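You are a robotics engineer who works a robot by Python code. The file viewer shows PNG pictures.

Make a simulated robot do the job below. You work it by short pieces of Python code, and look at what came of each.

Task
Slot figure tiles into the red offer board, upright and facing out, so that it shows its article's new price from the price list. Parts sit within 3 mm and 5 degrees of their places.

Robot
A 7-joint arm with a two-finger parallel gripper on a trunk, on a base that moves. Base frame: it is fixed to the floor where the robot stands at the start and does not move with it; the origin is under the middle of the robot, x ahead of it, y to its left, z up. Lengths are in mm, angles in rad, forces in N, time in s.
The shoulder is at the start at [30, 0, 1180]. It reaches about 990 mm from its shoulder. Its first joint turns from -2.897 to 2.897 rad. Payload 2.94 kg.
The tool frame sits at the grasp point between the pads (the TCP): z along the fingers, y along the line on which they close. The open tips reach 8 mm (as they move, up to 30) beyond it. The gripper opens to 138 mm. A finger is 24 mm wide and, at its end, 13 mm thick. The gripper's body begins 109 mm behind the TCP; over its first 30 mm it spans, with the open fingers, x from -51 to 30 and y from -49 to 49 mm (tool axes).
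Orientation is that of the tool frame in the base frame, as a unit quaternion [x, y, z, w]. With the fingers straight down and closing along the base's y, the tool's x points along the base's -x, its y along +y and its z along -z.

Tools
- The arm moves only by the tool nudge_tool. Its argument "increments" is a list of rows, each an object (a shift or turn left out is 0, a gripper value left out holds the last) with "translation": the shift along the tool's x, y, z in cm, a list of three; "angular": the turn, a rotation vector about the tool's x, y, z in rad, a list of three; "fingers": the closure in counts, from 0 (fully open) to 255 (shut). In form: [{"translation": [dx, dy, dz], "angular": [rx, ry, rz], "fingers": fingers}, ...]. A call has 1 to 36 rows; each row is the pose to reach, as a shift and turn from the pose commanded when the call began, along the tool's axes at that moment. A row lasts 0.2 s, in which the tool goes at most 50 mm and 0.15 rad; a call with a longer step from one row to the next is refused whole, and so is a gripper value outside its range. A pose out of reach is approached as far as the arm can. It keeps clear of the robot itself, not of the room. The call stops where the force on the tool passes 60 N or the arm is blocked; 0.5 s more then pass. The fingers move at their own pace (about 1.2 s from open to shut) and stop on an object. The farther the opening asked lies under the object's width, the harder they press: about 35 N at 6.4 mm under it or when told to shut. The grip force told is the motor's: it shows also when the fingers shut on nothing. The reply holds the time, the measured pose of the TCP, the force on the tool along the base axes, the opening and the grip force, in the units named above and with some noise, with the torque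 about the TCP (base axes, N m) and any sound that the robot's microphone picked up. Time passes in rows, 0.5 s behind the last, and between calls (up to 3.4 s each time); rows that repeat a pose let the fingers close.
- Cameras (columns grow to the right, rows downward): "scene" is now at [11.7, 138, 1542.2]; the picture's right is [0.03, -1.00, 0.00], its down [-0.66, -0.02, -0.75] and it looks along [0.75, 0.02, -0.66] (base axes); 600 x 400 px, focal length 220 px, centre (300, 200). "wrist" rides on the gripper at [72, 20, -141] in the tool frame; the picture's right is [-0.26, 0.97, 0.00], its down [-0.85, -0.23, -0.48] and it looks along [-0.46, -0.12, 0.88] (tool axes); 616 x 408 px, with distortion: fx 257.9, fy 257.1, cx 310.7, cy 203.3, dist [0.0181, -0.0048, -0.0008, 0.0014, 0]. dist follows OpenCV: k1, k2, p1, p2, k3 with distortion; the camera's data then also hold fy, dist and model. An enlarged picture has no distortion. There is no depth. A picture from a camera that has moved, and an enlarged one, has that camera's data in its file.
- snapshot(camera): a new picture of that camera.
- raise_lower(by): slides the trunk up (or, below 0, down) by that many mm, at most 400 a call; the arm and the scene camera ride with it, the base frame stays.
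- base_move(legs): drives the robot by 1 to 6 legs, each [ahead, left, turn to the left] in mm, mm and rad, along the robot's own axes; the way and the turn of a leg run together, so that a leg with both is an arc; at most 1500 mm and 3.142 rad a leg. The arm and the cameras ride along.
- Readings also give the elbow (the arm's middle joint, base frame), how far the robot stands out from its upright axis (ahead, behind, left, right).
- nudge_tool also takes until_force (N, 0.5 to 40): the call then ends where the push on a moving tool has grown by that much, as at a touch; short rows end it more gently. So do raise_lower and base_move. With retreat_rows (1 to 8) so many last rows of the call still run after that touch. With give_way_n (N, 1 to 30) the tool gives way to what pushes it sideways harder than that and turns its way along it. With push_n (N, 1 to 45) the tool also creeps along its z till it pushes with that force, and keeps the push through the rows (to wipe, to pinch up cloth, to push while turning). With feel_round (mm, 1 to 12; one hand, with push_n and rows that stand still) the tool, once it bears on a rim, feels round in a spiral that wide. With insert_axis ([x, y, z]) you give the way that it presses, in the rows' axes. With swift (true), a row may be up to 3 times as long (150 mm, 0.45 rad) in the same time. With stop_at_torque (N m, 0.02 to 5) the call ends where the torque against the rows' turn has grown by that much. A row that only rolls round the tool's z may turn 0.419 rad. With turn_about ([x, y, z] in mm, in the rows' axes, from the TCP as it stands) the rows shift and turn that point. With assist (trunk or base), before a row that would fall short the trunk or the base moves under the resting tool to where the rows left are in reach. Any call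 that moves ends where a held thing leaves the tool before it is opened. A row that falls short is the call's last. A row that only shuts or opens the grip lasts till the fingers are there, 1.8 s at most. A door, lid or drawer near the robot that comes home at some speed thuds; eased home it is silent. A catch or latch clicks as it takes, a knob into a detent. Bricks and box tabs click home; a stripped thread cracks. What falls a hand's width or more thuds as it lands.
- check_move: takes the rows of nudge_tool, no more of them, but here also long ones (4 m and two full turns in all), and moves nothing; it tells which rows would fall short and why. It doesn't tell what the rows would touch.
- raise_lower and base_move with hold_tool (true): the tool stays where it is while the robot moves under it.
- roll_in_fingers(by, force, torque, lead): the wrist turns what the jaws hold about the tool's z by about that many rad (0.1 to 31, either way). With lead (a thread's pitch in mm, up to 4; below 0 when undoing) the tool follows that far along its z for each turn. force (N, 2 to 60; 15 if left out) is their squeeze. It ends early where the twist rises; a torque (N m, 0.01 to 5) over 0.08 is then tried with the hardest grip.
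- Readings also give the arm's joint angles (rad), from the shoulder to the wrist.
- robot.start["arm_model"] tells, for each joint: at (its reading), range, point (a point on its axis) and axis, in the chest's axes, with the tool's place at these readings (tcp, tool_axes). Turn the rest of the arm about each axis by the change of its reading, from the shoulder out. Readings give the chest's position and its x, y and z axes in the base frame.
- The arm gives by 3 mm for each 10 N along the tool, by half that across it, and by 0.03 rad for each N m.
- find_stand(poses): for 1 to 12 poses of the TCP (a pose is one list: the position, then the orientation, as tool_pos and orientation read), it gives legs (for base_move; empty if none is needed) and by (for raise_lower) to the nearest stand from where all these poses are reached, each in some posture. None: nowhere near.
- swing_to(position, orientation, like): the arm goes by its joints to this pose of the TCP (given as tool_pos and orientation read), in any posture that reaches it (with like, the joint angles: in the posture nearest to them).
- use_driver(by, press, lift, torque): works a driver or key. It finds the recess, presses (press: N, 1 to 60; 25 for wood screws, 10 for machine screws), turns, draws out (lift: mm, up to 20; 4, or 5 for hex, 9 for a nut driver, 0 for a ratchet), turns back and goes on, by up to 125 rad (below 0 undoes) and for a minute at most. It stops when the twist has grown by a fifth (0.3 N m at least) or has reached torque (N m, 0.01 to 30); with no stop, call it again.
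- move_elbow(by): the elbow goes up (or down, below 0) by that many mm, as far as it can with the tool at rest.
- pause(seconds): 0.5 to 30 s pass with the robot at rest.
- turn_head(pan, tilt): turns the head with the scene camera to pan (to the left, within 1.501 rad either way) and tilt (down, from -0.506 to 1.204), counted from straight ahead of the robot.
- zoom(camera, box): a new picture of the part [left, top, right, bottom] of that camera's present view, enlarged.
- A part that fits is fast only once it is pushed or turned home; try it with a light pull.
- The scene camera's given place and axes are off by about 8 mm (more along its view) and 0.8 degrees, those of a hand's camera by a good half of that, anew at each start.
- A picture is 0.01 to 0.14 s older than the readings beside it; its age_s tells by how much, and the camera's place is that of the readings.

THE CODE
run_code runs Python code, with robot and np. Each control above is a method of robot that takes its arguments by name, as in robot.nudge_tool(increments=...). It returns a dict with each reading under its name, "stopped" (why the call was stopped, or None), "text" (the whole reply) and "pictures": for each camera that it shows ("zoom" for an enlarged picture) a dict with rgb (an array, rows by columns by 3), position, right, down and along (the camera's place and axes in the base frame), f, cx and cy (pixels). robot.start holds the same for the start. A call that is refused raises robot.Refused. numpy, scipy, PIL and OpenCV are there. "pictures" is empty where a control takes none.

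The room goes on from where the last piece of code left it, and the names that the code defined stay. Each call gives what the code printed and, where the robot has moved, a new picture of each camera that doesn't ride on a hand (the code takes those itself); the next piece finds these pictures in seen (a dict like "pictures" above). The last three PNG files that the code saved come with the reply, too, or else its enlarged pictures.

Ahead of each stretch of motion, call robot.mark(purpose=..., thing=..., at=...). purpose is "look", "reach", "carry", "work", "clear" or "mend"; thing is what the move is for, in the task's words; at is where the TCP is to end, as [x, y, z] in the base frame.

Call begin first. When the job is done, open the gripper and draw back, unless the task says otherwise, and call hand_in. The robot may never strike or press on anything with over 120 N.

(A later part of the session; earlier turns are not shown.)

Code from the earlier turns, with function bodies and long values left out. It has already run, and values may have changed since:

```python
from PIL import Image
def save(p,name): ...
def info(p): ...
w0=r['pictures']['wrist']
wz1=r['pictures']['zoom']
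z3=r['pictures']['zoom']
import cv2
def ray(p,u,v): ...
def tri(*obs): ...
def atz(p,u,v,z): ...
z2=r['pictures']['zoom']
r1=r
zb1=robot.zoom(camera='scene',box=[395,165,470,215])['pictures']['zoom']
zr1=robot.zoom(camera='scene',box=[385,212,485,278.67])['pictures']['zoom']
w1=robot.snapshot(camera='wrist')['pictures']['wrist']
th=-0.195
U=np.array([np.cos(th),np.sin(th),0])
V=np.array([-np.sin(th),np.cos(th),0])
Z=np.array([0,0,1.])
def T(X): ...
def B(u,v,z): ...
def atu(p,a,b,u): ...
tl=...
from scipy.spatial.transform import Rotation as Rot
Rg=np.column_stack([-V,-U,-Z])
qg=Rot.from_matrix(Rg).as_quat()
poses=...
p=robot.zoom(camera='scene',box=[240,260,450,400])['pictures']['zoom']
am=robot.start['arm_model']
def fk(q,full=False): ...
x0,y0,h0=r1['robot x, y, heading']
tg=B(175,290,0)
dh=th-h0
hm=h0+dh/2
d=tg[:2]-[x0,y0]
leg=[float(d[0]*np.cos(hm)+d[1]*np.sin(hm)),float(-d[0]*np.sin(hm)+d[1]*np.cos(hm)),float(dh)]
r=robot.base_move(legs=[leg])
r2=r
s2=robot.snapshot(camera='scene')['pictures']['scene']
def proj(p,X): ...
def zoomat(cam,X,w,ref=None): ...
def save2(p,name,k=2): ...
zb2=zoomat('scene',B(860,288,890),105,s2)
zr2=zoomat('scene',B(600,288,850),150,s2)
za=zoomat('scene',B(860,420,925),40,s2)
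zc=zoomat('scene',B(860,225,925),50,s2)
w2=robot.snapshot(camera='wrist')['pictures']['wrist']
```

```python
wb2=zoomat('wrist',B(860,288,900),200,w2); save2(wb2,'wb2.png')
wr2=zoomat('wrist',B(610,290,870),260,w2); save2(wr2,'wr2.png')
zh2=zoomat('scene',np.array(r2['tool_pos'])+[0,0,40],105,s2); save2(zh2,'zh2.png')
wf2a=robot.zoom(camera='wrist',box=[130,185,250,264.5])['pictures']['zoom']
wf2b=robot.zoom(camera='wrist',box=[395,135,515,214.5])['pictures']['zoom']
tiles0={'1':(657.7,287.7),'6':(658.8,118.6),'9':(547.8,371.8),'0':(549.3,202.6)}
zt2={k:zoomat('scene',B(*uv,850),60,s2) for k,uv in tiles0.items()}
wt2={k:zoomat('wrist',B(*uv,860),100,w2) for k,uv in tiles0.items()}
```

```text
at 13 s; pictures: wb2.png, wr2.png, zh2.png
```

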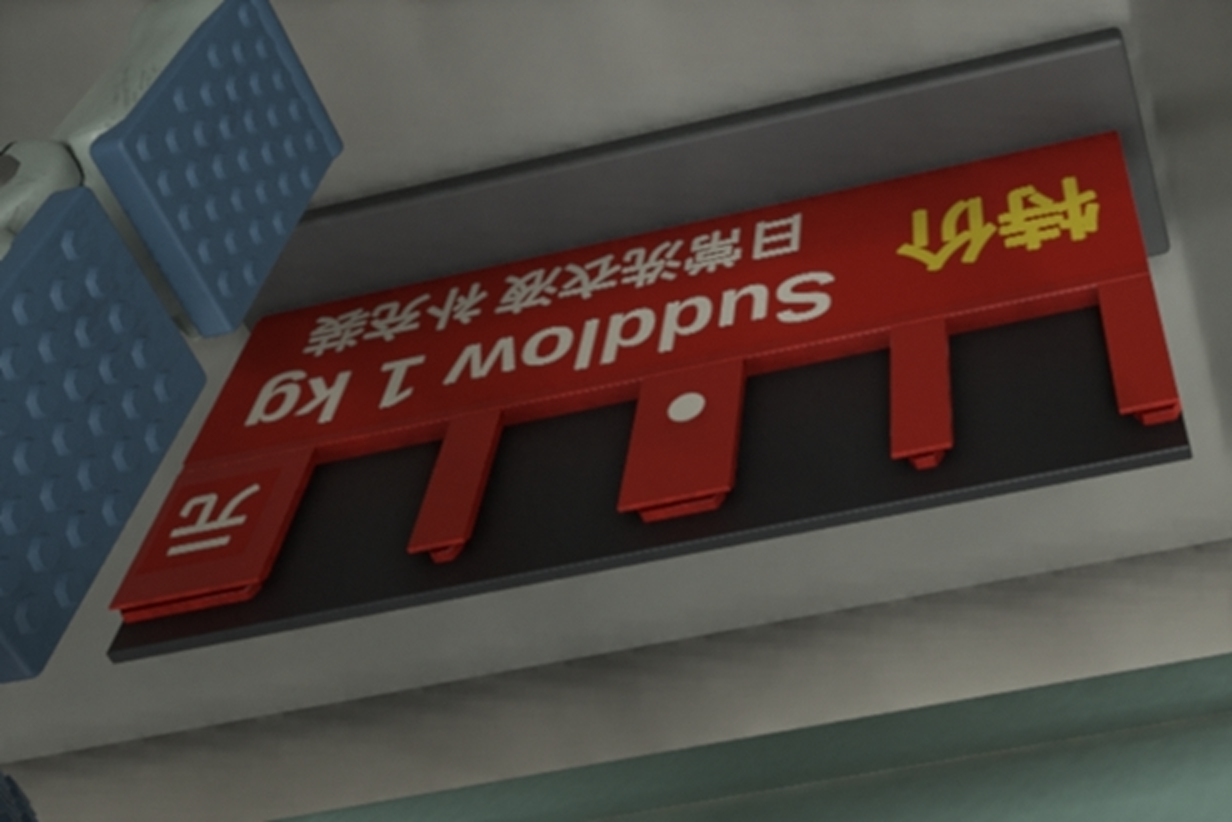

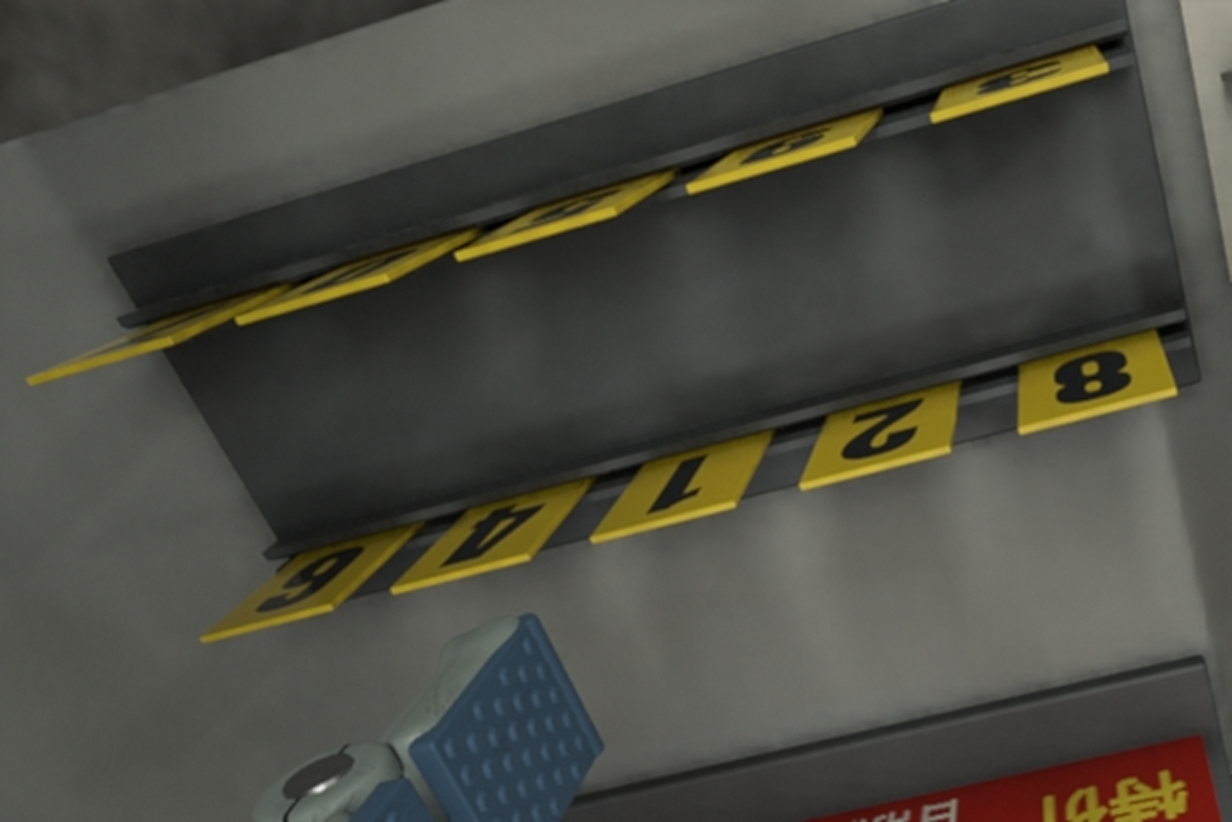

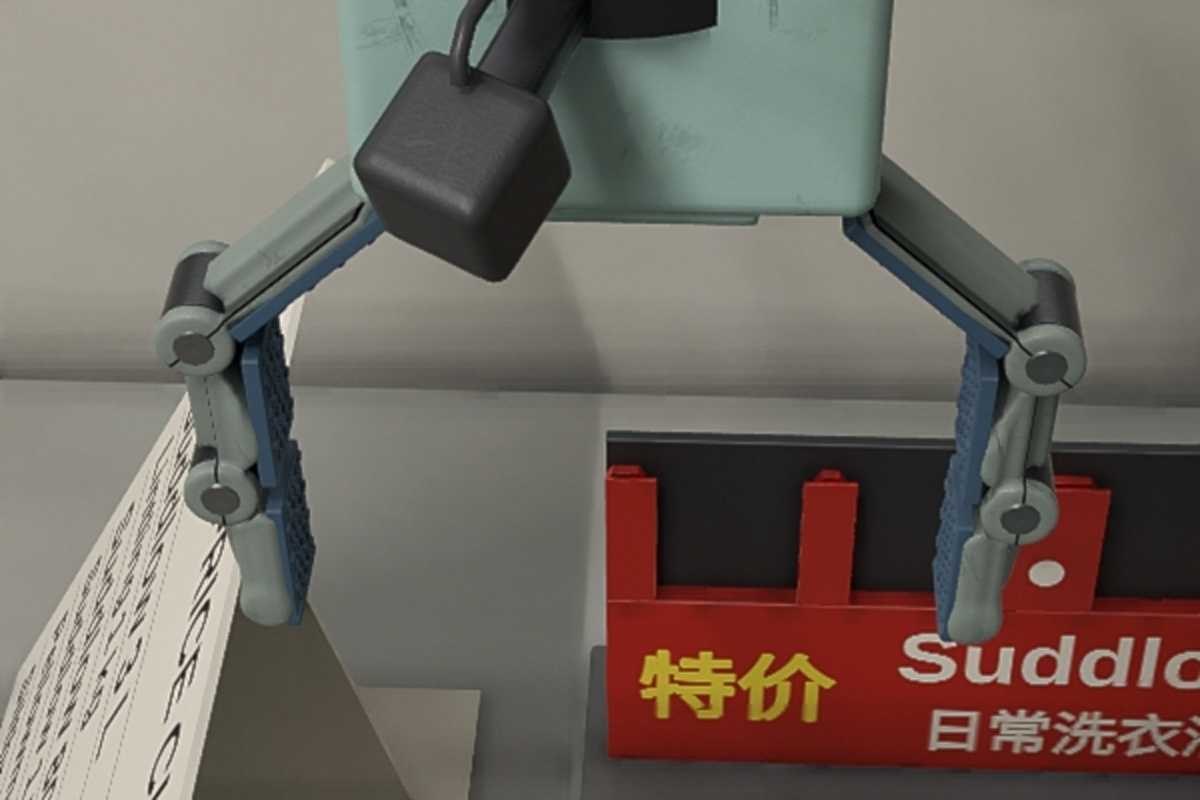

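```python
from scipy.optimize import least_squares
def Rtool(r): return Rot.from_quat(r['orientation']).as_matrix()
def camfix(p,c):
    R=np.column_stack([p['right'],p['down'],p['along']]);R2=R@Rot.from_rotvec(c[3:6]).as_matrix()
    q=dict(p);q['position']=np.array(p['position'])+R@c[:3];q['right'],q['down'],q['along']=R2.T
    return q
OBS=[] # (pic, cam, stand, name, uv, sigma)
def add(p,cam,stand,d,k=2,s=0.7):
    for n,uv in d.items(): OBS.append((p,cam,stand,n,np.array(uv,float)/k,s))
add(zb2,'s',2,dict(rBL=(117,548),rBR=(1033,573),p0TR=(165,268),p0BR=(165,392),p1TL=(312,273),p1TR=(366,274),p1BL=(306,395),p1BR=(358,396),p2TR=(619,281),p2BR=(601,402),p3TL=(768,284),p3TR=(823,285),p3BL=(743,406),p3BR=(795,407),p4TL=(970,290),p4BL=(939,411),p4TR=(1127,293),dot=(555,364)))
add(wb2,'w',2,dict(rBL=(1117,131),rBR=(260,318),p0TR=(1119,413),p0BR=(1098,285),p1TL=(952,446),p1TR=(892,458),p1BL=(945,318),p1BR=(890,330),p2TR=(617,512),p2BR=(640,379),p3TL=(465,542),p3TR=(407,553),p3BL=(501,409),p3BR=(447,422),p4TL=(263,580),p4BL=(314,448),p4TR=(109,608),dot=(686,407),p2TL=(733,489),p2BL=(745,360)))
add(zb1,'s',1,dict(p0TR=(96,105),p1TL=(186,102),p1TR=(218,101),p1BL=(149,184),p1BR=(181,183),p2TL=(307,97),p2TR=(369,96),p2BL=(267,180),p2BR=(330,178),p3BL=(413,173),p3BR=(444,172),dot=(311,154)),k=1,s=1.2)
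add(z2,'s',0,dict(p4TL=(479,90),p4TR=(556,97),rBR=(531,256),rBL=(82,193)),k=1,s=1.2)
def addt(p,cam,stand,d,k=2,s=0.7):
    for n,(a,b) in d.items():
        if a: add(p,cam,stand,{n+'L':a},k,s)
        if b: add(p,cam,stand,{n+'R':b},k,s)
addt(zr2,'s',2,{'8':((150,230),(280,234)),'2':((339,236),(470,239)),'1':((530,242),(661,246)),'4':((722,248),(854,252)),'6':((914,254),(1048,258)),'3':((130,456),(276,460)),'9':((341,463),(488,468)),'5':((554,471),(702,476)),'0':((768,479),(917,484)),'7':((984,487),(1135,492))})
addt(wr2,'w',2,{'8':((1176,392),(1020,430)),'2':((949,449),(801,486)),'1':((737,504),(591,540)),'4':((529,557),(392,591)),'6':((331,607),(201,639)),'3':((1107,68),(932,118)),'9':((856,142),(688,189)),'5':((616,212),(456,257)),'0':((386,279),(237,321)),'7':((170,342),(27,381))})
addt(z3,'s',0,tl,k=1,s=1)
addt(zr1,'s',1,{'2':((295,46),(379,43)),'3':((252,182),None)},k=1,s=1)
addt(wz1,'w',0,{'7':((133,123),(66,126)),'6':((150,223),(88,226)),'8':((517,202),(451,205)),'9':((436,103),(365,108)),'2':((423,207),(359,211)),'1':((331,212),(268,215))},k=1,s=1)
# hand points (tool frame)
HOBS=[]
def addh(p,cam,r,d,k=2,s=0.8):
    for n,uv in d.items(): HOBS.append((p,cam,np.array(r['tool_pos']),Rtool(r),n,np.array(uv,float)/k,s))
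addh(zh2,'s',r2,{'A+':(193,348),'B+':(219,499),'A-':(1045,367),'B-':(1019,519)})
addh(zh2,'s',r2,{'N+':(302,623),'F+':(315,548),'N-':(940,638),'F-':(933,565)},s=2)
addh(w2,'w',r2,{'A+':(1086,396),'B+':(949,318),'A-':(227,578),'B-':(327,468),'N+':(836,296),'F+':(839,362)})
addh(wr2,'w',r2,{'F-':(604,747),'N-':(535,615),'B-':(318,776)},s=2)
def solve():
    names=sorted({o[3] for o in OBS})
    X0=[tri(*[(o[0],*o[4]) for o in OBS if o[3]==n])[0] for n in names]
    x0=np.r_[np.zeros(12),np.zeros(12),[14,82,-55,13,78,-22,11.5,69,8],np.ravel(X0)]
    def hp(h,n):
        sg=1 if n[1]=='+' else -1
        a={'A':h[0:3],'B':h[3:6],'N':h[6:9],'F':h[6:9]*[-1,1,1]}[n[0]]
        return a*[1,sg,1]
    def res(x):
        c={'s':x[:6],'w':x[6:12]};st={0:x[12:18],1:x[18:24]};h=x[24:33];P=dict(zip(names,x[33:].reshape(-1,3)))
        cache={};out=[]
        for p,cam,s_,n,uv,s in OBS:
            if id(p) not in cache: cache[id(p)]=camfix(p,c[cam])
            X=P[n]
            if s_ in st: X=X+st[s_][:3]+np.cross(st[s_][3:],X-p['position'])
            out+=list((proj(cache[id(p)],X)-uv)/s)
        for p,cam,t,R,n,uv,s in HOBS:
            if id(p) not in cache: cache[id(p)]=camfix(p,c[cam])
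            out+=list((proj(cache[id(p)],t+R@hp(h,n))-uv)/s)
        out+=list(x[:6]/[5,5,8,.008,.008,.008])+list(x[6:12]/[3,3,4,.005,.005,.005])+list(x[12:24]/([1.5,1.5,.7,.0007,.0007,.002]*2))+list((h[6:9]-[11.5,69,8])/[1,0.7,1])
        return np.array(out)
    sol=least_squares(res,x0,loss='soft_l1',x_scale=np.r_[([1]*3+[.002]*3)*4,np.ones(len(x0)-24)])
    x=sol.x;return x[:6],x[6:12],x[12:24],x[24:33],dict(zip(names,x[33:].reshape(-1,3))),sol
cs,cw,st,hh,P,sol=solve()
print('rms',np.sqrt(np.mean(sol.fun**2)));print(cs[:3],np.degrees(cs[3:]),cw[:3],np.degrees(cw[3:]));print(st,hh)
for n in P: print(n,T(P[n]))
```

```text
rms 0.4276780757998834
[ -1.44  -2.72 -11.47] [ 0.18 -0.27 -0.05] [-1.36  1.52 -4.26] [-0.37 -0.34 -0.15]
[ 0.74 -1.22  0.11 -0.    0.    0.    0.47  0.39 -0.21  0.    0.   -0.  ] [ 12.82  83.53 -67.56  12.88  82.62 -27.72  11.5   68.97   8.39]
0L [543.45 236.87 895.11]
0R [543.85 178.48 894.96]
1L [652.88 322.75 894.26]
1R [652.5  264.08 894.93]
2L [651.69 406.98 895.26]
2R [651.97 348.64 895.29]
3L [542.08 491.06 894.43]
3R [542.12 432.56 895.52]
4L [653.17 237.55 894.62]
4R [653.16 179.47 895.23]
5L [543.25 321.75 894.41]
5R [543.17 263.19 895.24]
6L [653.04 153.38 895.7 ]
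6R [653.62  94.7  895.23]
7L [544.02 152.14 895.19]
7R [543.91  93.87 895.33]
8L [651.06 491.49 895.79]
8R [651.72 433.42 894.36]
9L [542.71 406.62 894.46]
9R [542.69 347.92 894.96]
dot [855.13 312.25 918.91]
p0BR [855.78 455.26 898.04]
p0TR [854.81 455.08 960.03]
p1BL [856.18 402.36 898.71]
p1BR [856.31 382.95 898.9 ]
p1TL [854.65 402.88 960.35]
p1TR [855.34 383.68 959.92]
p2BL [855.75 331.24 899.96]
p2BR [854.66 293.41 900.63]
p2TL [853.49 333.2  962.1 ]
p2TR [856.68 293.64 959.12]
p3BL [856.41 240.9  899.7 ]
p3BR [856.9  221.23 899.87]
p3TL [859.33 240.57 957.25]
p3TR [857.44 221.81 959.21]
p4BL [857.69 168.55 898.87]
p4TL [860.26 168.92 956.22]
p4TR [858.03 115.22 958.71]
rBL [854.83 473.26 812.18]
rBR [858.84 113.61 810.81]
at 13 s; pictures: none, as the robot has not moved
```

```python
th=-0.195+0.006
Ug=np.array([np.cos(th),np.sin(th),0]);Vg=np.array([-np.sin(th),np.cos(th),0])
Rg=np.column_stack([-Vg,-Ug,-Z])
def smoothpath(pts,rad=30,n=12):
    pts=[np.array(p,float) for p in pts];out=[pts[0]]
    for i in range(1,len(pts)-1):
        a,b,c=pts[i-1:i+2];rr=rad[i-1] if np.ndim(rad) else rad
        la,lc=np.linalg.norm(a-b),np.linalg.norm(c-b)
        p=b+(a-b)*min(rr/la,.5);q=b+(c-b)*min(rr/lc,.5)
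        out+=[(1-t)**2*p+2*t*(1-t)*b+t*t*q for t in np.linspace(0,1,n)]
    return np.array(out+[pts[-1]])
def mkrows(p0,R0,pts,R1=None,f=None,step=32,rad=30,nmin=2,ramp=(2,3),fwin=(0,1)):
    path=smoothpath([p0]+list(pts),rad);s=np.r_[0,np.cumsum(np.linalg.norm(np.diff(path,axis=0),axis=1))]
    rv=np.zeros(3) if R1 is None else Rot.from_matrix(R0.T@R1).as_rotvec()
    n=nmin
    while True:
        i=np.arange(n)+.5;w=np.minimum(1,np.minimum(i/ramp[0],(n-i)/ramp[1]));w/=w.sum()
        if w.max()*s[-1]<=step and w.max()*np.linalg.norm(rv)<=0.14: break
        n+=1
    rows=[]
    for t in np.cumsum(w):
        p=np.array([np.interp(t*s[-1],s,path[:,k]) for k in range(3)])
        row={'translation':[float(x) for x in R0.T@(p-p0)/10],'angular':[float(x) for x in rv*t]}
        if f is not None: row['fingers']=int(round(f[0]+(f[1]-f[0])*np.clip((t-fwin[0])/(fwin[1]-fwin[0]),0,1)))
        rows.append(row)
    return rows
def show(r):
    print('stopped',r['stopped'],'| uvz',T(np.array(r['tool_pos'])),'| rot err(tool axes, deg)',np.degrees(Rot.from_matrix(Rg.T@Rtool(r)).as_rotvec()),'| F uvz',T(np.array(r['wrist_force'])));print(r['text'])
rows=mkrows(np.array(r2['tool_pos']),Rtool(r2),[B(652.7,293.4,1010),B(652.7,293.4,952)],Rg,f=(0,200),rad=40,fwin=(0,.85))
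c=robot.check_move(increments=rows);print(len(rows),c['text'])
for tgt in [(862,429,1085),(862,195,1085),(543,377,910),(653,124,910)]:
    print(tgt,robot.check_move(increments=mkrows(np.array(r2['tool_pos']),Rtool(r2),[B(*tgt)],Rg))['text'])
```

```text
14 every row is in reach
(862, 429, 1085) every row is in reach
(862, 195, 1085) every row is in reach
(543, 377, 910) every row is in reach
(653, 124, 910) every row is in reach
at 13 s; pictures: scene
```

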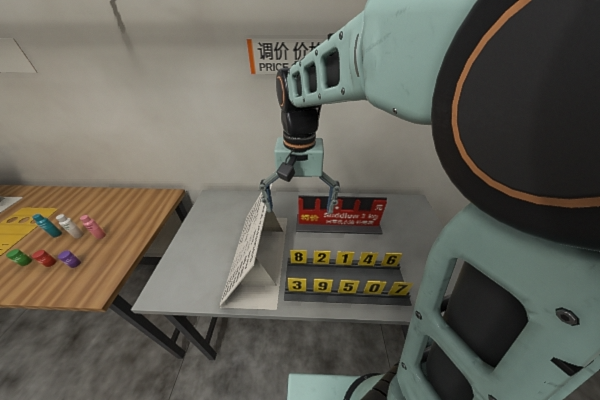

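```python
def L(x): return [float(a) for a in x]
robot.mark(purpose='reach',thing='figure tile 1',at=L(B(652.7,293.4,952)))
r3=robot.nudge_tool(increments=rows);show(r3)
w3=robot.snapshot(camera='wrist')['pictures']['wrist'];save2(w3,'w3.png')
s3=robot.snapshot(camera='scene')['pictures']['scene']
wt3=zoomat('wrist',B(652.7,293.4,915),200,w3);save2(wt3,'wt3.png')
zt3=zoomat('scene',B(652.7,293.4,925),100,s3);save2(zt3,'zt3.png')
print(info(s3))
```

```text
stopped None | uvz [652.52 293.4  951.9 ] | rot err(tool axes, deg) [-0.18 -0.15 -0.12] | F uvz [-0.16  0.27  0.2 ]
time: 16.1
tool_pos: [697.0, 161.4, 951.9]
orientation: [-0.638, 0.77, 0.002, 0.0]
wrist_force: [-0.1, 0.3, 0.2]
ft_torque: [0.03, -0.03, -0.03]
opening: 29.2
grip_force: 0.1
joint angles: [-0.068, 0.51, -0.101, 1.97, 0.082, 0.668, -1.653]
elbow: [462.0, 222.1, 1475.3]
joints allow a turn about the tool's z of: [5.411, -2.269]
trunk travel left (down, up): [-400.0, 53.0]
robot x, y, heading: [231.3, 256.9, -0.186]
stands out: [525.0, 283.0, 283.0, 283.0]
chest position: [230.2, 255.4, 1181.2]
chest axes: [[0.9829, -0.1844, -0.0001], [0.1844, 0.9829, 0.0001], [0.0001, -0.0001, 1.0]]
head pan, tilt: [0.033, 0.726]
{'position': array([ 267.3,  388.6, 1542.2]), 'right': array([-0.15, -0.99, -0.  ]), 'down': array([-0.66,  0.1 , -0.75]), 'along': array([ 0.74, -0.11, -0.66]), 'f': 220.1, 'cx': 300.0, 'cy': 200.0, 'age_s': 0.031}
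at 16 s; pictures: scene, w3.png, wt3.png, zt3.png
```

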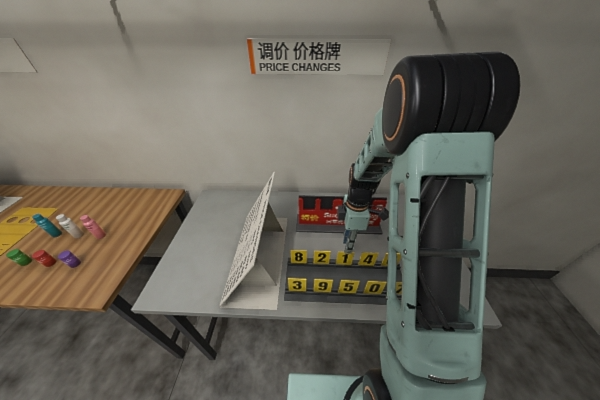

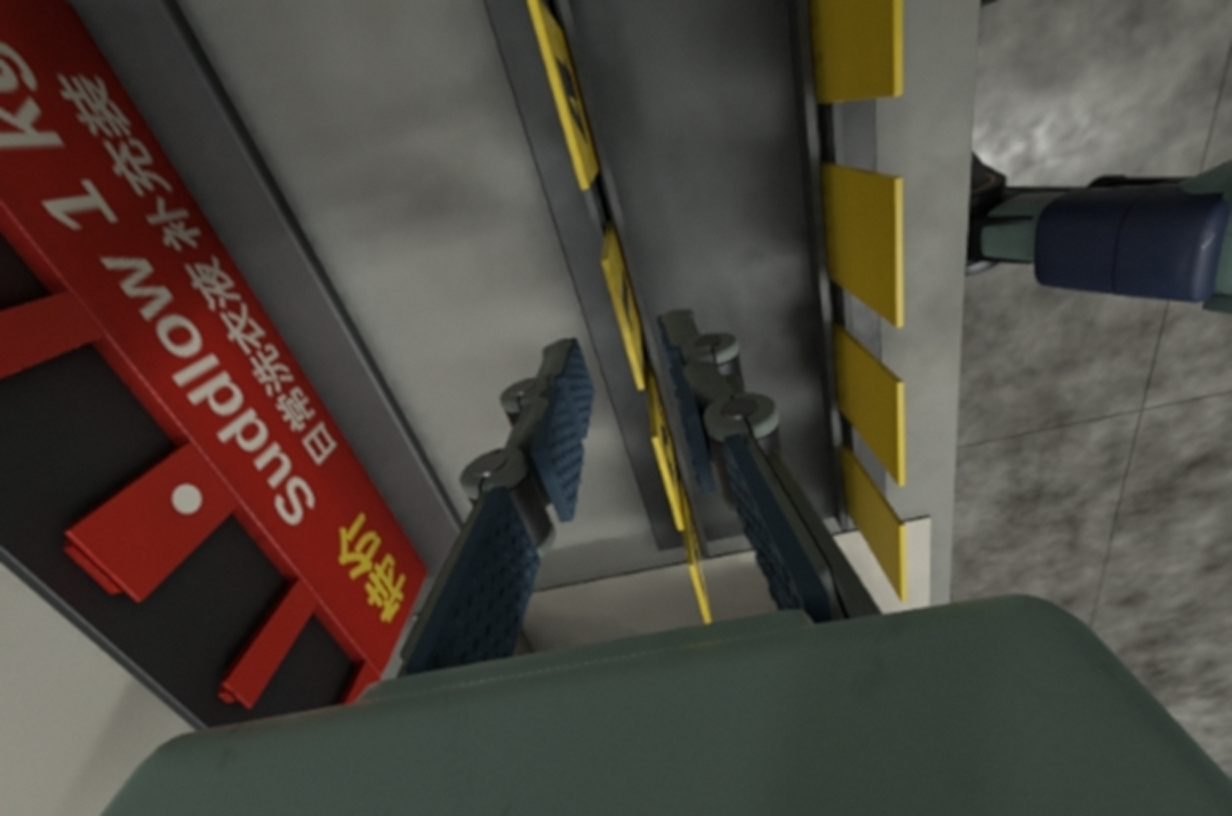

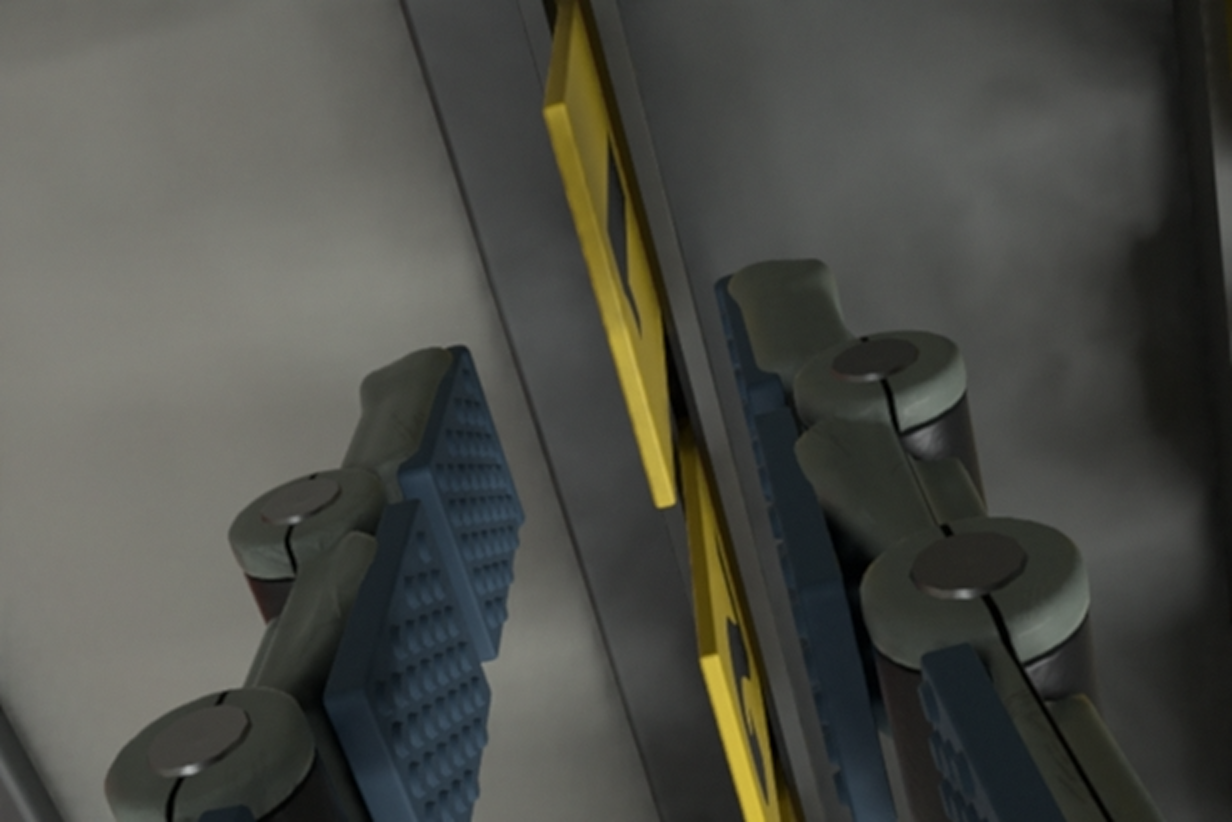

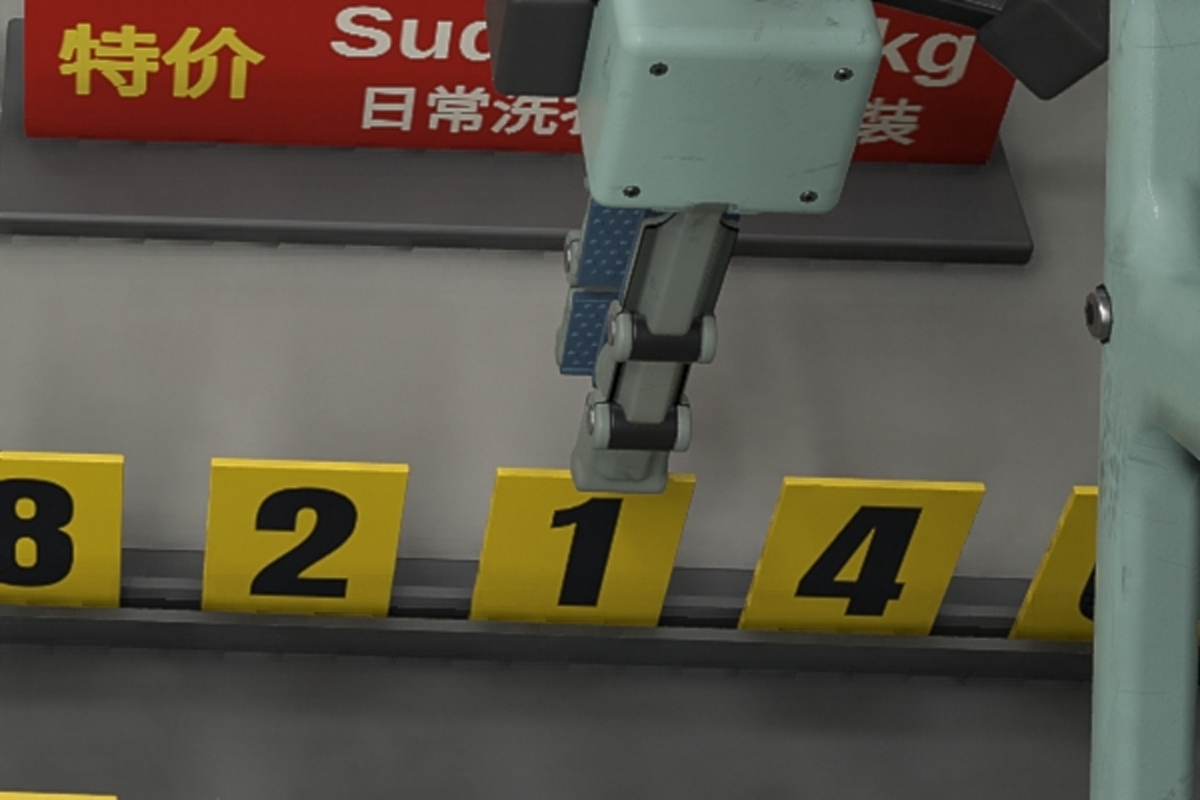

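```python
wb3=robot.zoom(camera='wrist',box=[0,205,240,364])['pictures']['zoom'];save2(wb3,'wb3.png')
wr3=robot.zoom(camera='wrist',box=[180,35,600,313.2])['pictures']['zoom'];save2(wr3,'wr3.png')
zb3=zoomat('scene',B(860,385,915),60,s3);save2(zb3,'zb3.png')
for n in ('1L','1R','2R'): print(n,proj(camfix(wt3,cw),P[n])*2,proj(camfix(zt3,cs),P[n])*2)
```

```text
1L [685.13 518.88] [495.03 469.67]
1R [580.27 118.2 ] [694.49 476.78]
2R [731.16 669.44] [408.06 466.88]
at 16 s; pictures: wb3.png, wr3.png, zb3.png
```

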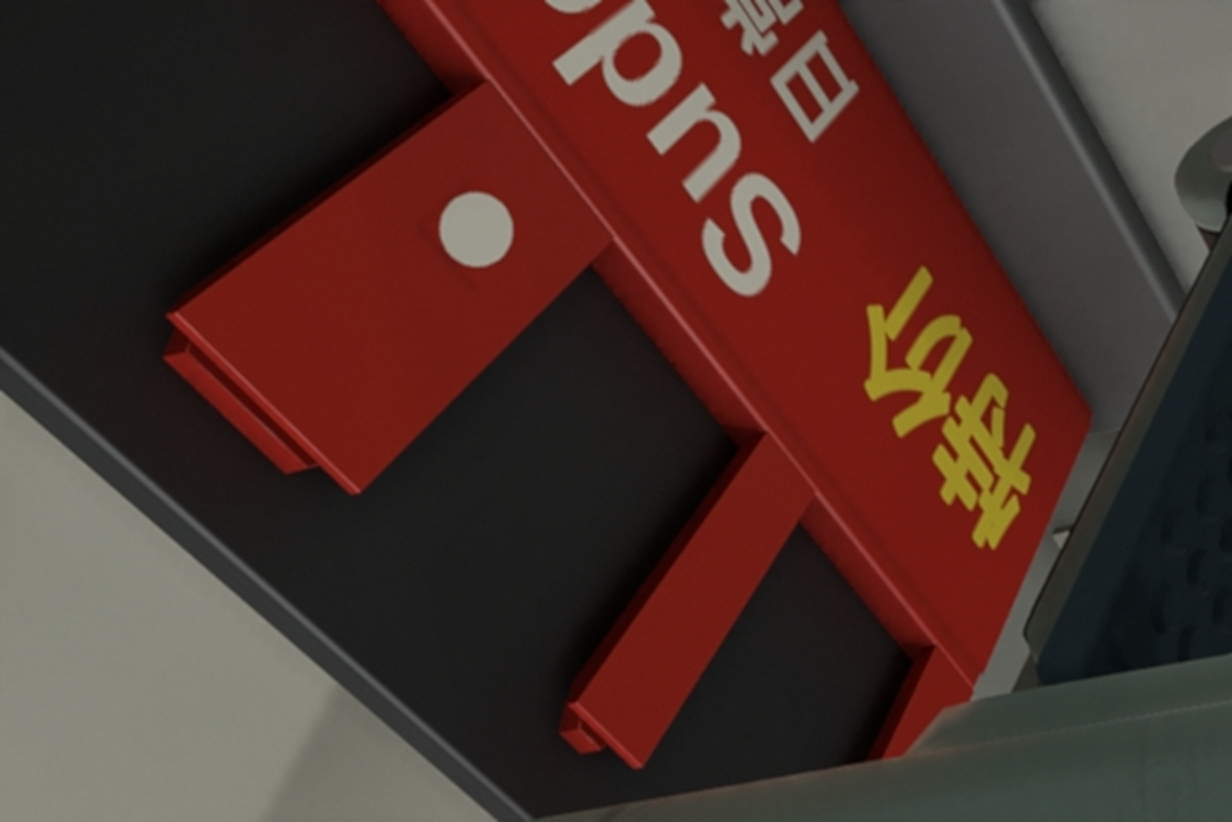

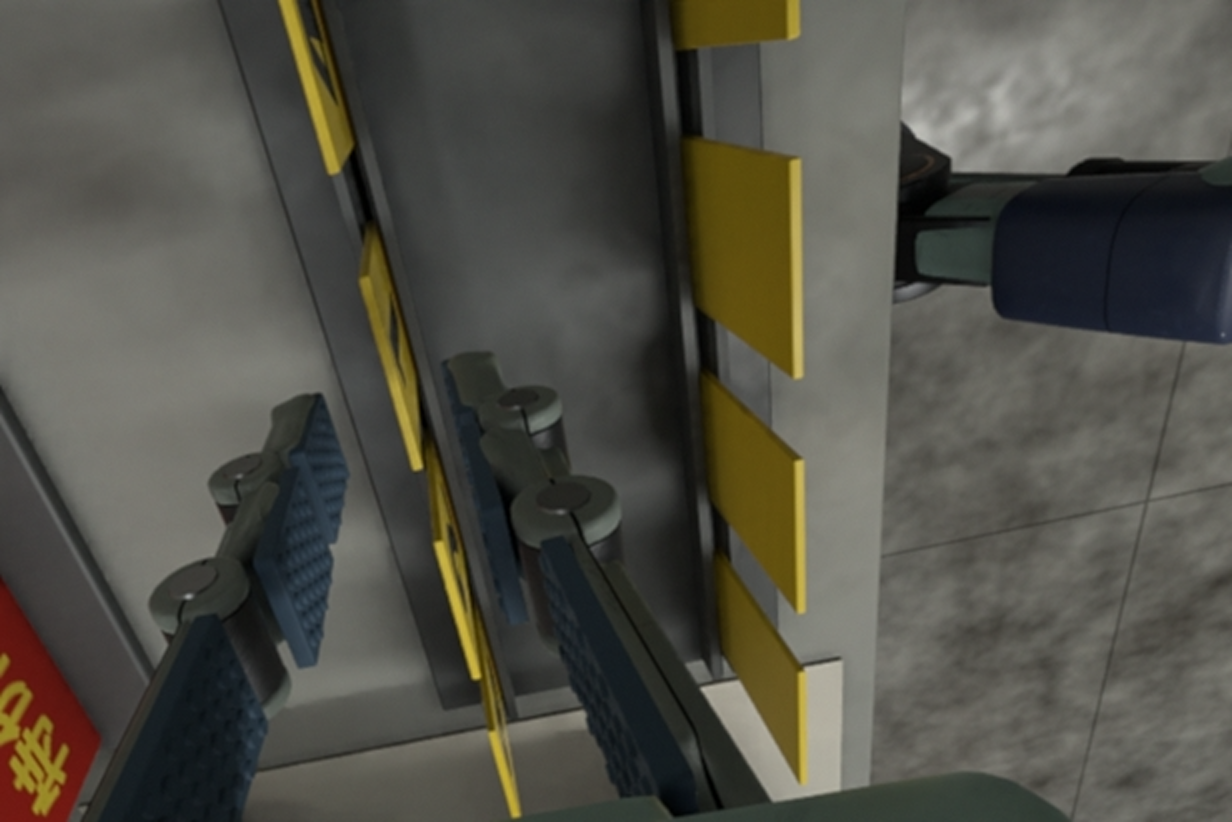

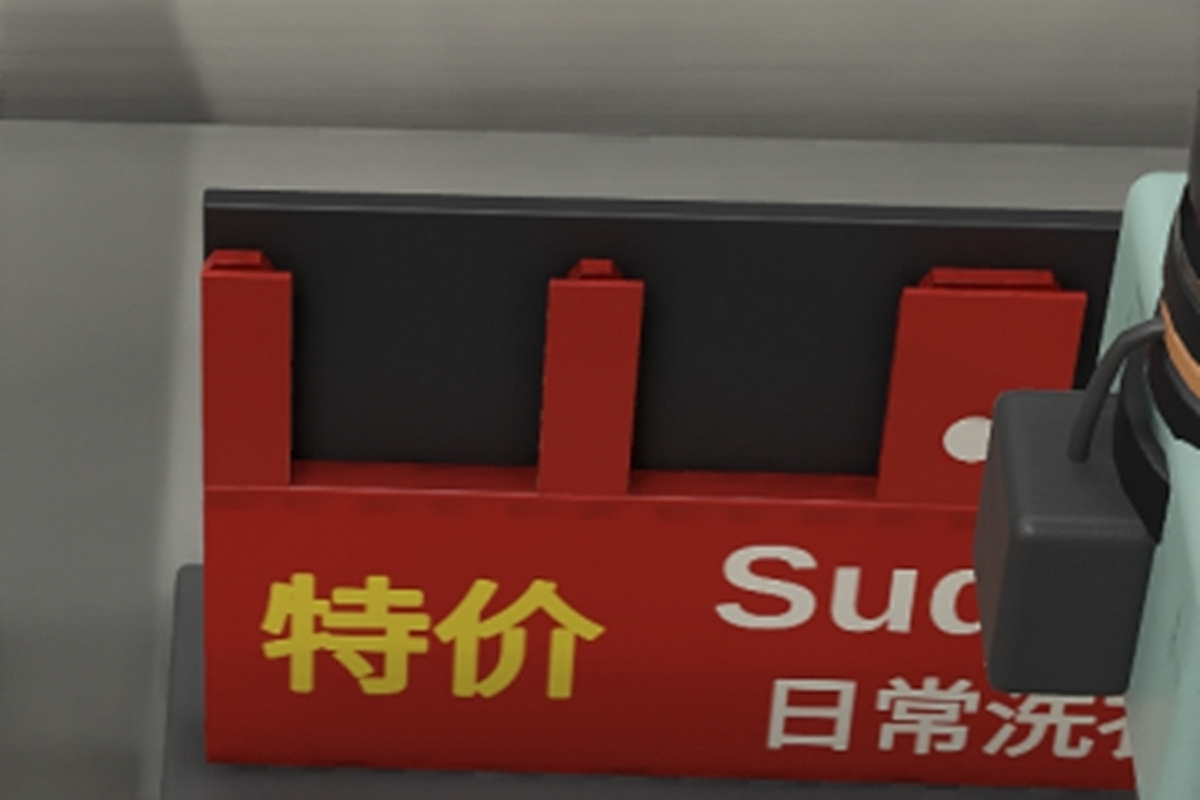

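```python
add(wt3,'w',3,{'1R':(555,110),'1L':(666,506),'2R':(709,656)})
add(wr3,'w',3,{'4L':(333,174),'2L':(476,679),'8L':(516,816),'0L':(794,38),'5R':(796,158),'5L':(798,377),'9R':(800,460),'9L':(802,612),'3R':(803,671),'3L':(804,783)})
add(wb3,'w',3,dict(p2TR=(171,314),p2TL=(359,492),p2BR=(486,81),p2BL=(613,241),p1TR=(572,701),p1TL=(642,767),p1BR=(767,432),p1BL=(818,494),p0BR=(935,647),dot=(476,229),rBL=(1092,412)),s=1)
add(zb3,'s',2,dict(p0TR=(291,273),p0BR=(290,486),p1TL=(550,281),p1TR=(644,283),p1BL=(538,492),p1BR=(628,494),p2TL=(903,290),p2TR=(1086,294),p2BL=(877,501)),s=1.2)
add(zt3,'s',2,{'1L':(498,471),'1R':(696,478),'2L':(211,462),'2R':(409,467),'4L':(785,481),'4R':(985,486),'8R':(123,458)},s=1)
HOBS=[]
# name: key, sign x, sign y
def addh(p,cam,r,d,k=2,s=0.8):
    for n,uv in d.items(): HOBS.append((p,cam,np.array(r['tool_pos']),Rtool(r),n,np.array(uv,float)/k,s))
addh(zh2,'s',r2,{'A++':(193,348),'B++':(219,499),'A+-':(1045,367),'B+-':(1019,519)})
addh(zh2,'s',r2,{'N++':(302,623),'N-+':(315,548),'N+-':(940,638),'N--':(933,565)},s=2)
addh(w2,'w',r2,{'A++':(1086,396),'B++':(949,318),'A+-':(227,578),'B+-':(327,468),'N++':(836,296),'N-+':(839,362)})
addh(wr2,'w',r2,{'N--':(604,747),'N+-':(535,615),'B+-':(318,776)},s=2)
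addh(wt3,'w',r3,{'a++':(968,563),'b++':(875,358),'a+-':(198,739),'b+-':(299,499),'n+-':(467,348),'n--':(524,519),'n++':(715,284)},s=1.5)
addh(zt3,'s',r3,{'n--':(560,374),'a-+':(613,330),'b-+':(591,421),'b--':(568,255)},s=1.2)
H0={'A':[13,83,-67],'B':[13,83,-28],'N':[11.5,69,8],'a':[13,29,-47],'b':[13,29,-7],'n':[11.5,14.6,29]}
def solve():
    names=sorted({o[3] for o in OBS});hn=sorted(H0);sts=sorted({o[2] for o in OBS}-{2},key=str)
    X0=[P[n] if n in P else tri(*[(camfix(o[0],cs if o[1]=='s' else cw),*o[4]) for o in OBS if o[3]==n])[0] for n in names]
    i1=12+6*len(sts);i2=i1+3*len(hn)
    x0=np.r_[cs,cw,np.zeros(6*len(sts)),np.ravel([H0[k] for k in hn]),np.ravel(X0)]
    sg={'+':1,'-':-1}
    def res(x):
        c={'s':x[:6],'w':x[6:12]};st=dict(zip(sts,x[12:i1].reshape(-1,6)));h=dict(zip(hn,x[i1:i2].reshape(-1,3)));Q=dict(zip(names,x[i2:].reshape(-1,3)))
        cache={};out=[]
        for p,cam,s_,n,uv,s in OBS:
            if id(p) not in cache: cache[id(p)]=camfix(p,c[cam])
            X=Q[n]
            if s_ in st: X=X+st[s_][:3]+np.cross(st[s_][3:],X-p['position'])
            out+=list((proj(cache[id(p)],X)-uv)/s)
        for p,cam,t,R,n,uv,s in HOBS:
            if id(p) not in cache: cache[id(p)]=camfix(p,c[cam])
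            out+=list((proj(cache[id(p)],t+R@(h[n[:-2]]*[sg[n[-2]],sg[n[-1]],1]))-uv)/s)
        out+=list(x[:6]/[5,5,8,.008,.008,.008])+list(x[6:12]/[3,3,4,.005,.005,.005])+list((h['N']-[11.5,69,8])/[1,0.7,1])
        for k in sts: out+=list(st[k]/([1.5,1.5,.7,.0007,.0007,.002] if k in (0,1) else [.4,.4,.4,.001,.001,.001]))
        return np.array(out)
    sol=least_squares(res,x0,loss='soft_l1',x_scale=np.r_[([1]*3+[.002]*3)*(2+len(sts)),np.ones(len(x0)-i1)],max_nfev=25)
    x=sol.x;return x[:6],x[6:12],dict(zip(sts,x[12:i1].reshape(-1,6))),dict(zip(hn,x[i1:i2].reshape(-1,3))),dict(zip(names,x[i2:].reshape(-1,3))),sol
cs,cw,st,hh,P,sol=solve()
print('rms',np.sqrt(np.mean(sol.fun**2)),np.abs(sol.fun).max());print(cs[:3],np.degrees(cs[3:]),cw[:3],np.degrees(cw[3:]));print(st,hh)
for n in P: print(n,T(P[n]))
```

```text
rms 0.9635789125038984 7.509971287812992
[-1.22 -1.15 -9.72] [ 0.29 -0.3  -0.01] [ 0.71  1.67 -1.85] [-0.44 -0.48 -0.09]
{0: array([ 0.97, -0.88,  0.56,  0.  ,  0.  ,  0.  ]), 1: array([ 0.3 , -0.21, -0.  ,  0.  , -0.  , -0.  ]), 3: array([-0.23,  0.1 , -0.95, -0.  ,  0.  ,  0.  ])} {'A': array([ 10.8 ,  83.92, -65.05]), 'B': array([ 10.32,  83.05, -24.48]), 'N': array([11.44, 68.79,  8.25]), 'a': array([ 14.46,  28.66, -46.71]), 'b': array([14.23, 28.28, -7.35]), 'n': array([11.55, 15.9 , 30.72])}
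0L [545.26 237.36 892.78]
0R [545.52 178.67 892.63]
1L [654.53 322.63 892.19]
1R [654.46 264.44 892.79]
2L [654.14 407.35 892.38]
2R [654.32 348.74 892.45]
3L [544.16 491.61 891.67]
3R [544.32 433.01 892.24]
4L [654.94 237.82 892.4 ]
4R [654.96 179.43 892.95]
5L [544.97 321.98 891.99]
5R [545.04 263.47 892.66]
6L [654.77 153.5  893.66]
6R [655.19  94.81 893.34]
7L [545.64 152.33 892.95]
7R [545.37  94.09 893.29]
8L [655.4  492.28 888.52]
8R [654.24 433.8  891.62]
9L [544.57 406.98 891.9 ]
9R [544.66 348.33 892.35]
dot [858.16 312.11 916.51]
p0BR [857.24 455.4  897.69]
p0TR [857.27 455.39 957.89]
p1BL [857.77 402.75 897.42]
p1BR [858.09 383.39 897.43]
p1TL [858.23 402.74 956.84]
p1TR [858.87 383.49 956.56]
p2BL [858.68 330.91 897.3 ]
p2BR [857.59 293.29 898.32]
p2TL [859.11 330.94 956.33]
p2TR [859.05 293.7  956.79]
p3BL [858.98 240.8  897.36]
p3BR [859.65 221.11 897.33]
p3TL [861.12 240.76 955.72]
p3TR [859.18 222.   957.71]
p4BL [858.88 169.02 897.98]
p4TL [861.97 169.03 954.7 ]
p4TR [859.51 115.39 957.33]
rBL [858.73 473.61 808.66]
rBR [860.06 114.02 809.9 ]
at 16 s; pictures: none, as the robot has not moved
```

```python
def resid(th_=1.6):
    f=sol.fun;i=0
    for o in OBS:
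        if np.abs(f[i:i+2]).max()>th_: print(o[1],o[2],o[3],round(o[0]['f']),f[i:i+2]*o[5])
        i+=2
    for o in HOBS:
        print('H',o[1],o[4],round(o[0]['f']),f[i:i+2]*o[6]); i+=2
resid()
```

```text
w 2 p3BR 796 [ 1.69 -0.57]
w 2 p2TL 796 [-1.62 -0.22]
w 2 1L 614 [-1.3  -0.08]
w 0 8L 589 [-2.01 -2.26]
w 3 8L 382 [-0.16  5.26]
H s A++ 1258 [-0.01  0.29]
H s B++ 1258 [0.41 0.81]
H s A+- 1258 [ 0.66 -0.26]
H s B+- 1258 [ 0.7  -0.12]
H s N++ 1258 [-0.57 -2.17]
H s N-+ 1258 [-0.3  -0.51]
H s N+- 1258 [-0.7  -2.04]
H s N-- 1258 [-0.21 -1.86]
H w A++ 258 [-4.22  0.4 ]
H w B++ 258 [-3.3   1.23]
H w A+- 258 [-2.    0.01]
H w B+- 258 [-0.66 -0.14]
H w N++ 258 [-1.78 -1.82]
H w N-+ 258 [-0.58 -0.75]
H w N-- 614 [-7.94 -1.14]
H w N+- 614 [-8.2  -0.56]
H w B+- 614 [-1.95  1.12]
H w a++ 797 [ 5.44 -0.26]
H w b++ 797 [ 7.48 -0.88]
H w a+- 797 [ 2.87 -0.07]
H w b+- 797 [2.28 1.02]
H w n+- 797 [1.25 0.66]
H w n-- 797 [1.27 0.63]
H w n++ 797 [10.94 -1.66]
H s n-- 1320 [1.63 0.39]
H s a-+ 1320 [-1.93 -1.2 ]
H s b-+ 1320 [-0.78 -1.3 ]
H s b-- 1320 [-0.87  1.25]
at 16 s; pictures: none, as the robot has not moved
```

```python
def Rc(p): return np.column_stack([p['right'],p['down'],p['along']])
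np.set_printoptions(precision=4,suppress=True)
for r,p in [(robot.start,w0),(r1,w1),(r2,w2),(r2,wr2),(r3,w3),(r3,wt3),(r3,wb3)]:
    R=Rtool(r);print(R.T@(p['position']-np.array(r['tool_pos'])),Rot.from_matrix(R.T@Rc(p)).as_rotvec())
for i in range(3):
    r=robot.snapshot(camera='wrist');print({k:v for k,v in r.items() if k not in('pictures',)},r['pictures']['wrist']['position'])
np.set_printoptions(precision=2,suppress=True)
```

```text
[  71.8   20.  -140.4] [-0.3494 -0.454   1.7945]
[  71.434    19.4032 -140.9   ] [-0.3493 -0.4535  1.7932]
[  71.3223   20.9716 -141.2454] [-0.3457 -0.4543  1.7943]
[  71.3223   20.9716 -141.2454] [-0.3457 -0.4543  1.7943]
[  72.7095   18.1609 -140.6308] [-0.3442 -0.4526  1.7928]
[  72.7095   18.1609 -140.6308] [-0.3442 -0.4526  1.7928]
[  72.7095   18.1609 -140.6308] [-0.3442 -0.4526  1.7928]
{'stopped': None, 'text': 'taken', 'taken': ''} [ 666.    92.9 1092.4]
{'stopped': None, 'text': 'taken', 'taken': ''} [ 666.    92.9 1092.4]
{'stopped': None, 'text': 'taken', 'taken': ''} [ 666.    92.9 1092.4]
at 16 s; pictures: none, as the robot has not moved
```

```python
MR=Rot.from_rotvec([-0.3472,-0.4536,1.7937]).as_matrix();MT=np.array([72,20,-141.])
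def rigid(p,r):
    if 'orig' not in p: p['orig']=(p['position'].copy(),Rc(p))
    R=Rtool(r);p['position']=np.array(r['tool_pos'])+R@MT;p['right'],p['down'],p['along']=(R@MR).T
    return p
for p in (w0,wz1): rigid(p,robot.start)
for p in (w2,wb2,wr2): rigid(p,r2)
for p in (w3,wt3,wr3,wb3): rigid(p,r3)
OBS=[(o[0],o[1],('w%s'%o[2] if o[1]=='w' and o[2] in (2,3) else o[2]),*o[3:]) for o in OBS if not(o[3]=='8L' and o[0] is wr3) and o[0] is not wz1]
cs,cw,st,hh,P,sol=solve()
print('rms',np.sqrt(np.mean(sol.fun**2)),np.abs(sol.fun).max());print(cs[:3],np.degrees(cs[3:]),cw[:3],np.degrees(cw[3:]));print({k:(v[:3],v[3:]*1000) for k,v in st.items()},hh)
for n in P: print(n,T(P[n]))
resid()
```

```text
rms 0.4574296272907869 2.1953077311476528
[ -0.92  -3.03 -12.16] [ 0.15 -0.33 -0.06] [-0.58  2.05 -4.67] [-0.32 -0.34 -0.09]
{0: (array([-0.13, -0.38,  0.21]), array([-0.15, -0.13,  0.11])), 1: (array([ 0.73,  0.1 , -0.06]), array([ 0.2 , -0.05, -0.44])), 'w2': (array([ 0.03,  0.16, -0.01]), array([ 0.53, -0.15, -0.49])), 'w3': (array([-0.09, -0.03, -0.02]), array([-0.22, -0.07,  1.  ]))} {'A': array([ 12.96,  83.6 , -67.79]), 'B': array([ 13.05,  82.7 , -27.89]), 'N': array([11.53, 69.1 ,  8.44]), 'a': array([ 13.03,  29.5 , -46.31]), 'b': array([13.23, 28.64, -6.45]), 'n': array([11.68, 14.91, 29.43])}
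0L [543.33 236.87 894.94]
0R [543.82 178.3  894.62]
1L [652.62 322.41 893.84]
1R [652.64 264.1  894.48]
2L [652.03 407.16 894.16]
2R [652.35 348.54 894.17]
3L [541.85 491.16 893.96]
3R [542.08 432.53 894.62]
4L [653.16 237.47 894.06]
4R [653.23 179.18 894.64]
5L [542.92 321.54 894.26]
5R [543.09 262.99 894.86]
6L [653.11 153.19 895.06]
6R [653.65  94.64 894.84]
7L [543.99 152.   894.87]
7R [544.03  93.55 894.98]
8L [651.95 491.85 893.08]
8R [651.12 433.69 894.94]
9L [542.35 406.53 894.23]
9R [542.52 347.9  894.58]
dot [856.46 312.04 917.68]
p0BR [855.35 455.46 898.83]
p0TR [855.56 455.39 959.09]
p1BL [855.95 402.76 898.58]
p1BR [856.26 383.39 898.59]
p1TL [856.52 402.69 958.07]
p1TR [857.19 383.43 957.79]
p2BL [856.92 330.86 898.46]
p2BR [855.89 293.23 899.45]
p2TL [857.56 330.88 957.51]
p2TR [857.49 293.6  957.99]
p3BL [857.26 240.78 898.57]
p3BR [857.92 221.08 898.57]
p3TL [859.07 240.88 957.35]
p3TR [857.2  222.11 959.28]
p4BL [857.65 168.79 898.7 ]
p4TL [860.32 169.05 955.96]
p4TR [858.09 115.35 958.45]
rBL [856.73 473.79 809.62]
rBR [859.09 113.7  810.18]
w w2 p3BR 796 [ 1.54 -0.54]
w w2 p2TL 796 [-1.33 -0.28]
H s A++ 1258 [0.09 0.05]
H s B++ 1258 [0.2  0.27]
H s A+- 1258 [ 0.03 -0.11]
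H s B+- 1258 [ 0.23 -0.28]
H s N++ 1258 [-0.63 -0.96]
H s N-+ 1258 [-0.29  0.47]
H s N+- 1258 [-0.85 -0.5 ]
H s N-- 1258 [-0.3  -0.57]
H w A++ 258 [ 0.09 -0.18]
H w B++ 258 [-0.    0.25]
H w A+- 258 [0.15 0.1 ]
H w B+- 258 [ 0.02 -0.47]
H w N++ 258 [-0.44 -0.45]
H w N-+ 258 [0.58 0.16]
H w N-- 614 [-0.06 -0.42]
H w N+- 614 [0.61 0.62]
H w B+- 614 [-0.37  0.34]
H w a++ 797 [-0.17 -0.06]
H w b++ 797 [ 0.2  -0.32]
H w a+- 797 [-0.01  0.29]
H w b+- 797 [-0.08  0.82]
H w n+- 797 [ 0.   -0.23]
H w n-- 797 [ 0.15 -0.05]
H w n++ 797 [ 0.01 -0.25]
H s n-- 1320 [ 0.87 -0.38]
H s a-+ 1320 [-0.33  0.3 ]
H s b-+ 1320 [-0.28 -0.35]
H s b-- 1320 [-0.36  1.36]
at 16 s; pictures: none, as the robot has not moved
```

```python
S=lambda p:camfix(p,cs); W=lambda p:camfix(p,cw)
def tt(*o):
    X,e=tri(*o);return T(X),np.round(e,2)
print('rack base FL top',tt((S(zr2),97/2,631/2),(W(w2),663/2,121/2),(S(zr1),197,310)))
print('rack base FR top',tt((S(zr2),1121/2,669/2),(W(wr2),109/2,259/2)))
print('rack base BL top',tt((S(zr2),129/2,289/2),(W(wr2),1198/2,381/2),(W(wr3),442/2,709/2)))
print('list base',tt((S(zr2),41/2,708/2),(W(w2),679/2,71/2),(S(zr1),189,357),(W(wr3),842/2,660/2)))
print('backing rear top L',tt((S(zb2),115/2,222/2),(W(wb2),1191/2,457/2),(S(zb1),61,78)))
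print('backing rear top R',tt((S(zb2),1127/2,246/2),(W(wb2),114/2,662/2)))
# ledge back edge
for uv in [(415,463),(750,471)]: print('ledge back',T(atz(S(zb3),uv[0]/2,uv[1]/2,898.6)))
for uv in [(415,489),(750,497)]: print('ledge front',T(atz(S(zb3),uv[0]/2,uv[1]/2,898.6)))
for uv in [(665,355),(855,590)]: print('ledge back w',T(atz(W(wb3),uv[0]/2,uv[1]/2,898.6)))
for uv in [(415,212),(750,220)]: print('backing top front',T(atu(S(zb3),uv[0]/2,uv[1]/2,864.5)))
print('backing top front w',T(atu(W(wb3),260/2,577/2,864.5)))
for uv in [(262,251),(273,268),(581,260),(568,278),(612,260),(623,279),(932,269),(919,286)]: print('rib',T(atu(S(zb3),uv[0]/2,uv[1]/2,864.5)),T(atu(S(zb3),uv[0]/2,uv[1]/2,858.5)))
print('tile thick',T(atz(W(wt3),655/2,507/2,894.3)),T(atz(W(wt3),677/2,504/2,894.3)),T(atz(W(wt3),543/2,111/2,894.3)),T(atz(W(wt3),567/2,108/2,894.3)))
p=rigid(zoomat('wrist',B(860,312,958),75,w3),r3);wp3=p;save2(p,'a.png')
```

```text
rack base FL top (array([512.81, 506.52, 800.05]), array([0.08, 0.11, 0.08]))
rack base FR top (array([515.37,  78.34, 802.82]), array([0.3, 0.3]))
rack base BL top (array([681.11, 507.04, 802.31]), array([0.7 , 0.98, 0.53]))
list base (array([480.17, 526.98, 800.61]), array([0.71, 0.36, 0.22, 0.37]))
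backing rear top L (array([868.84, 473.8 , 969.12]), array([0.23, 0.38, 0.16]))
backing rear top R (array([872.18, 114.38, 968.07]), array([0.42, 0.42]))
ledge back [863.83 428.84 898.6 ]
ledge back [864.53 357.16 898.6 ]
ledge front [855.82 428.71 898.6 ]
ledge front [856.53 357.48 898.6 ]
ledge back w [864.06 359.23 898.6 ]
ledge back w [863.85 433.17 898.6 ]
backing top front [864.5  430.56 968.76]
backing top front [864.5  362.42 969.17]
backing top front w [864.5  333.09 969.36]
rib [864.5  461.81 957.02] [858.5  461.56 962.24]
rib [864.5  459.52 952.45] [858.5  459.3  957.71]
rib [864.5  396.16 957.08] [858.5  396.48 962.29]
rib [864.5  398.59 952.05] [858.5  398.89 957.31]
rib [864.5  389.81 957.32] [858.5  390.19 962.54]
rib [864.5  387.27 952.22] [858.5  387.68 957.48]
rib [864.5  324.36 957.38] [858.5  325.32 962.6 ]
rib [864.5  326.54 952.65] [858.5  327.48 957.9 ]
tile thick [653.95 321.84 894.3 ] [650.79 322.18 894.3 ] [654.1  263.87 894.3 ] [651.07 264.28 894.3 ]
at 16 s; pictures: a.png
```

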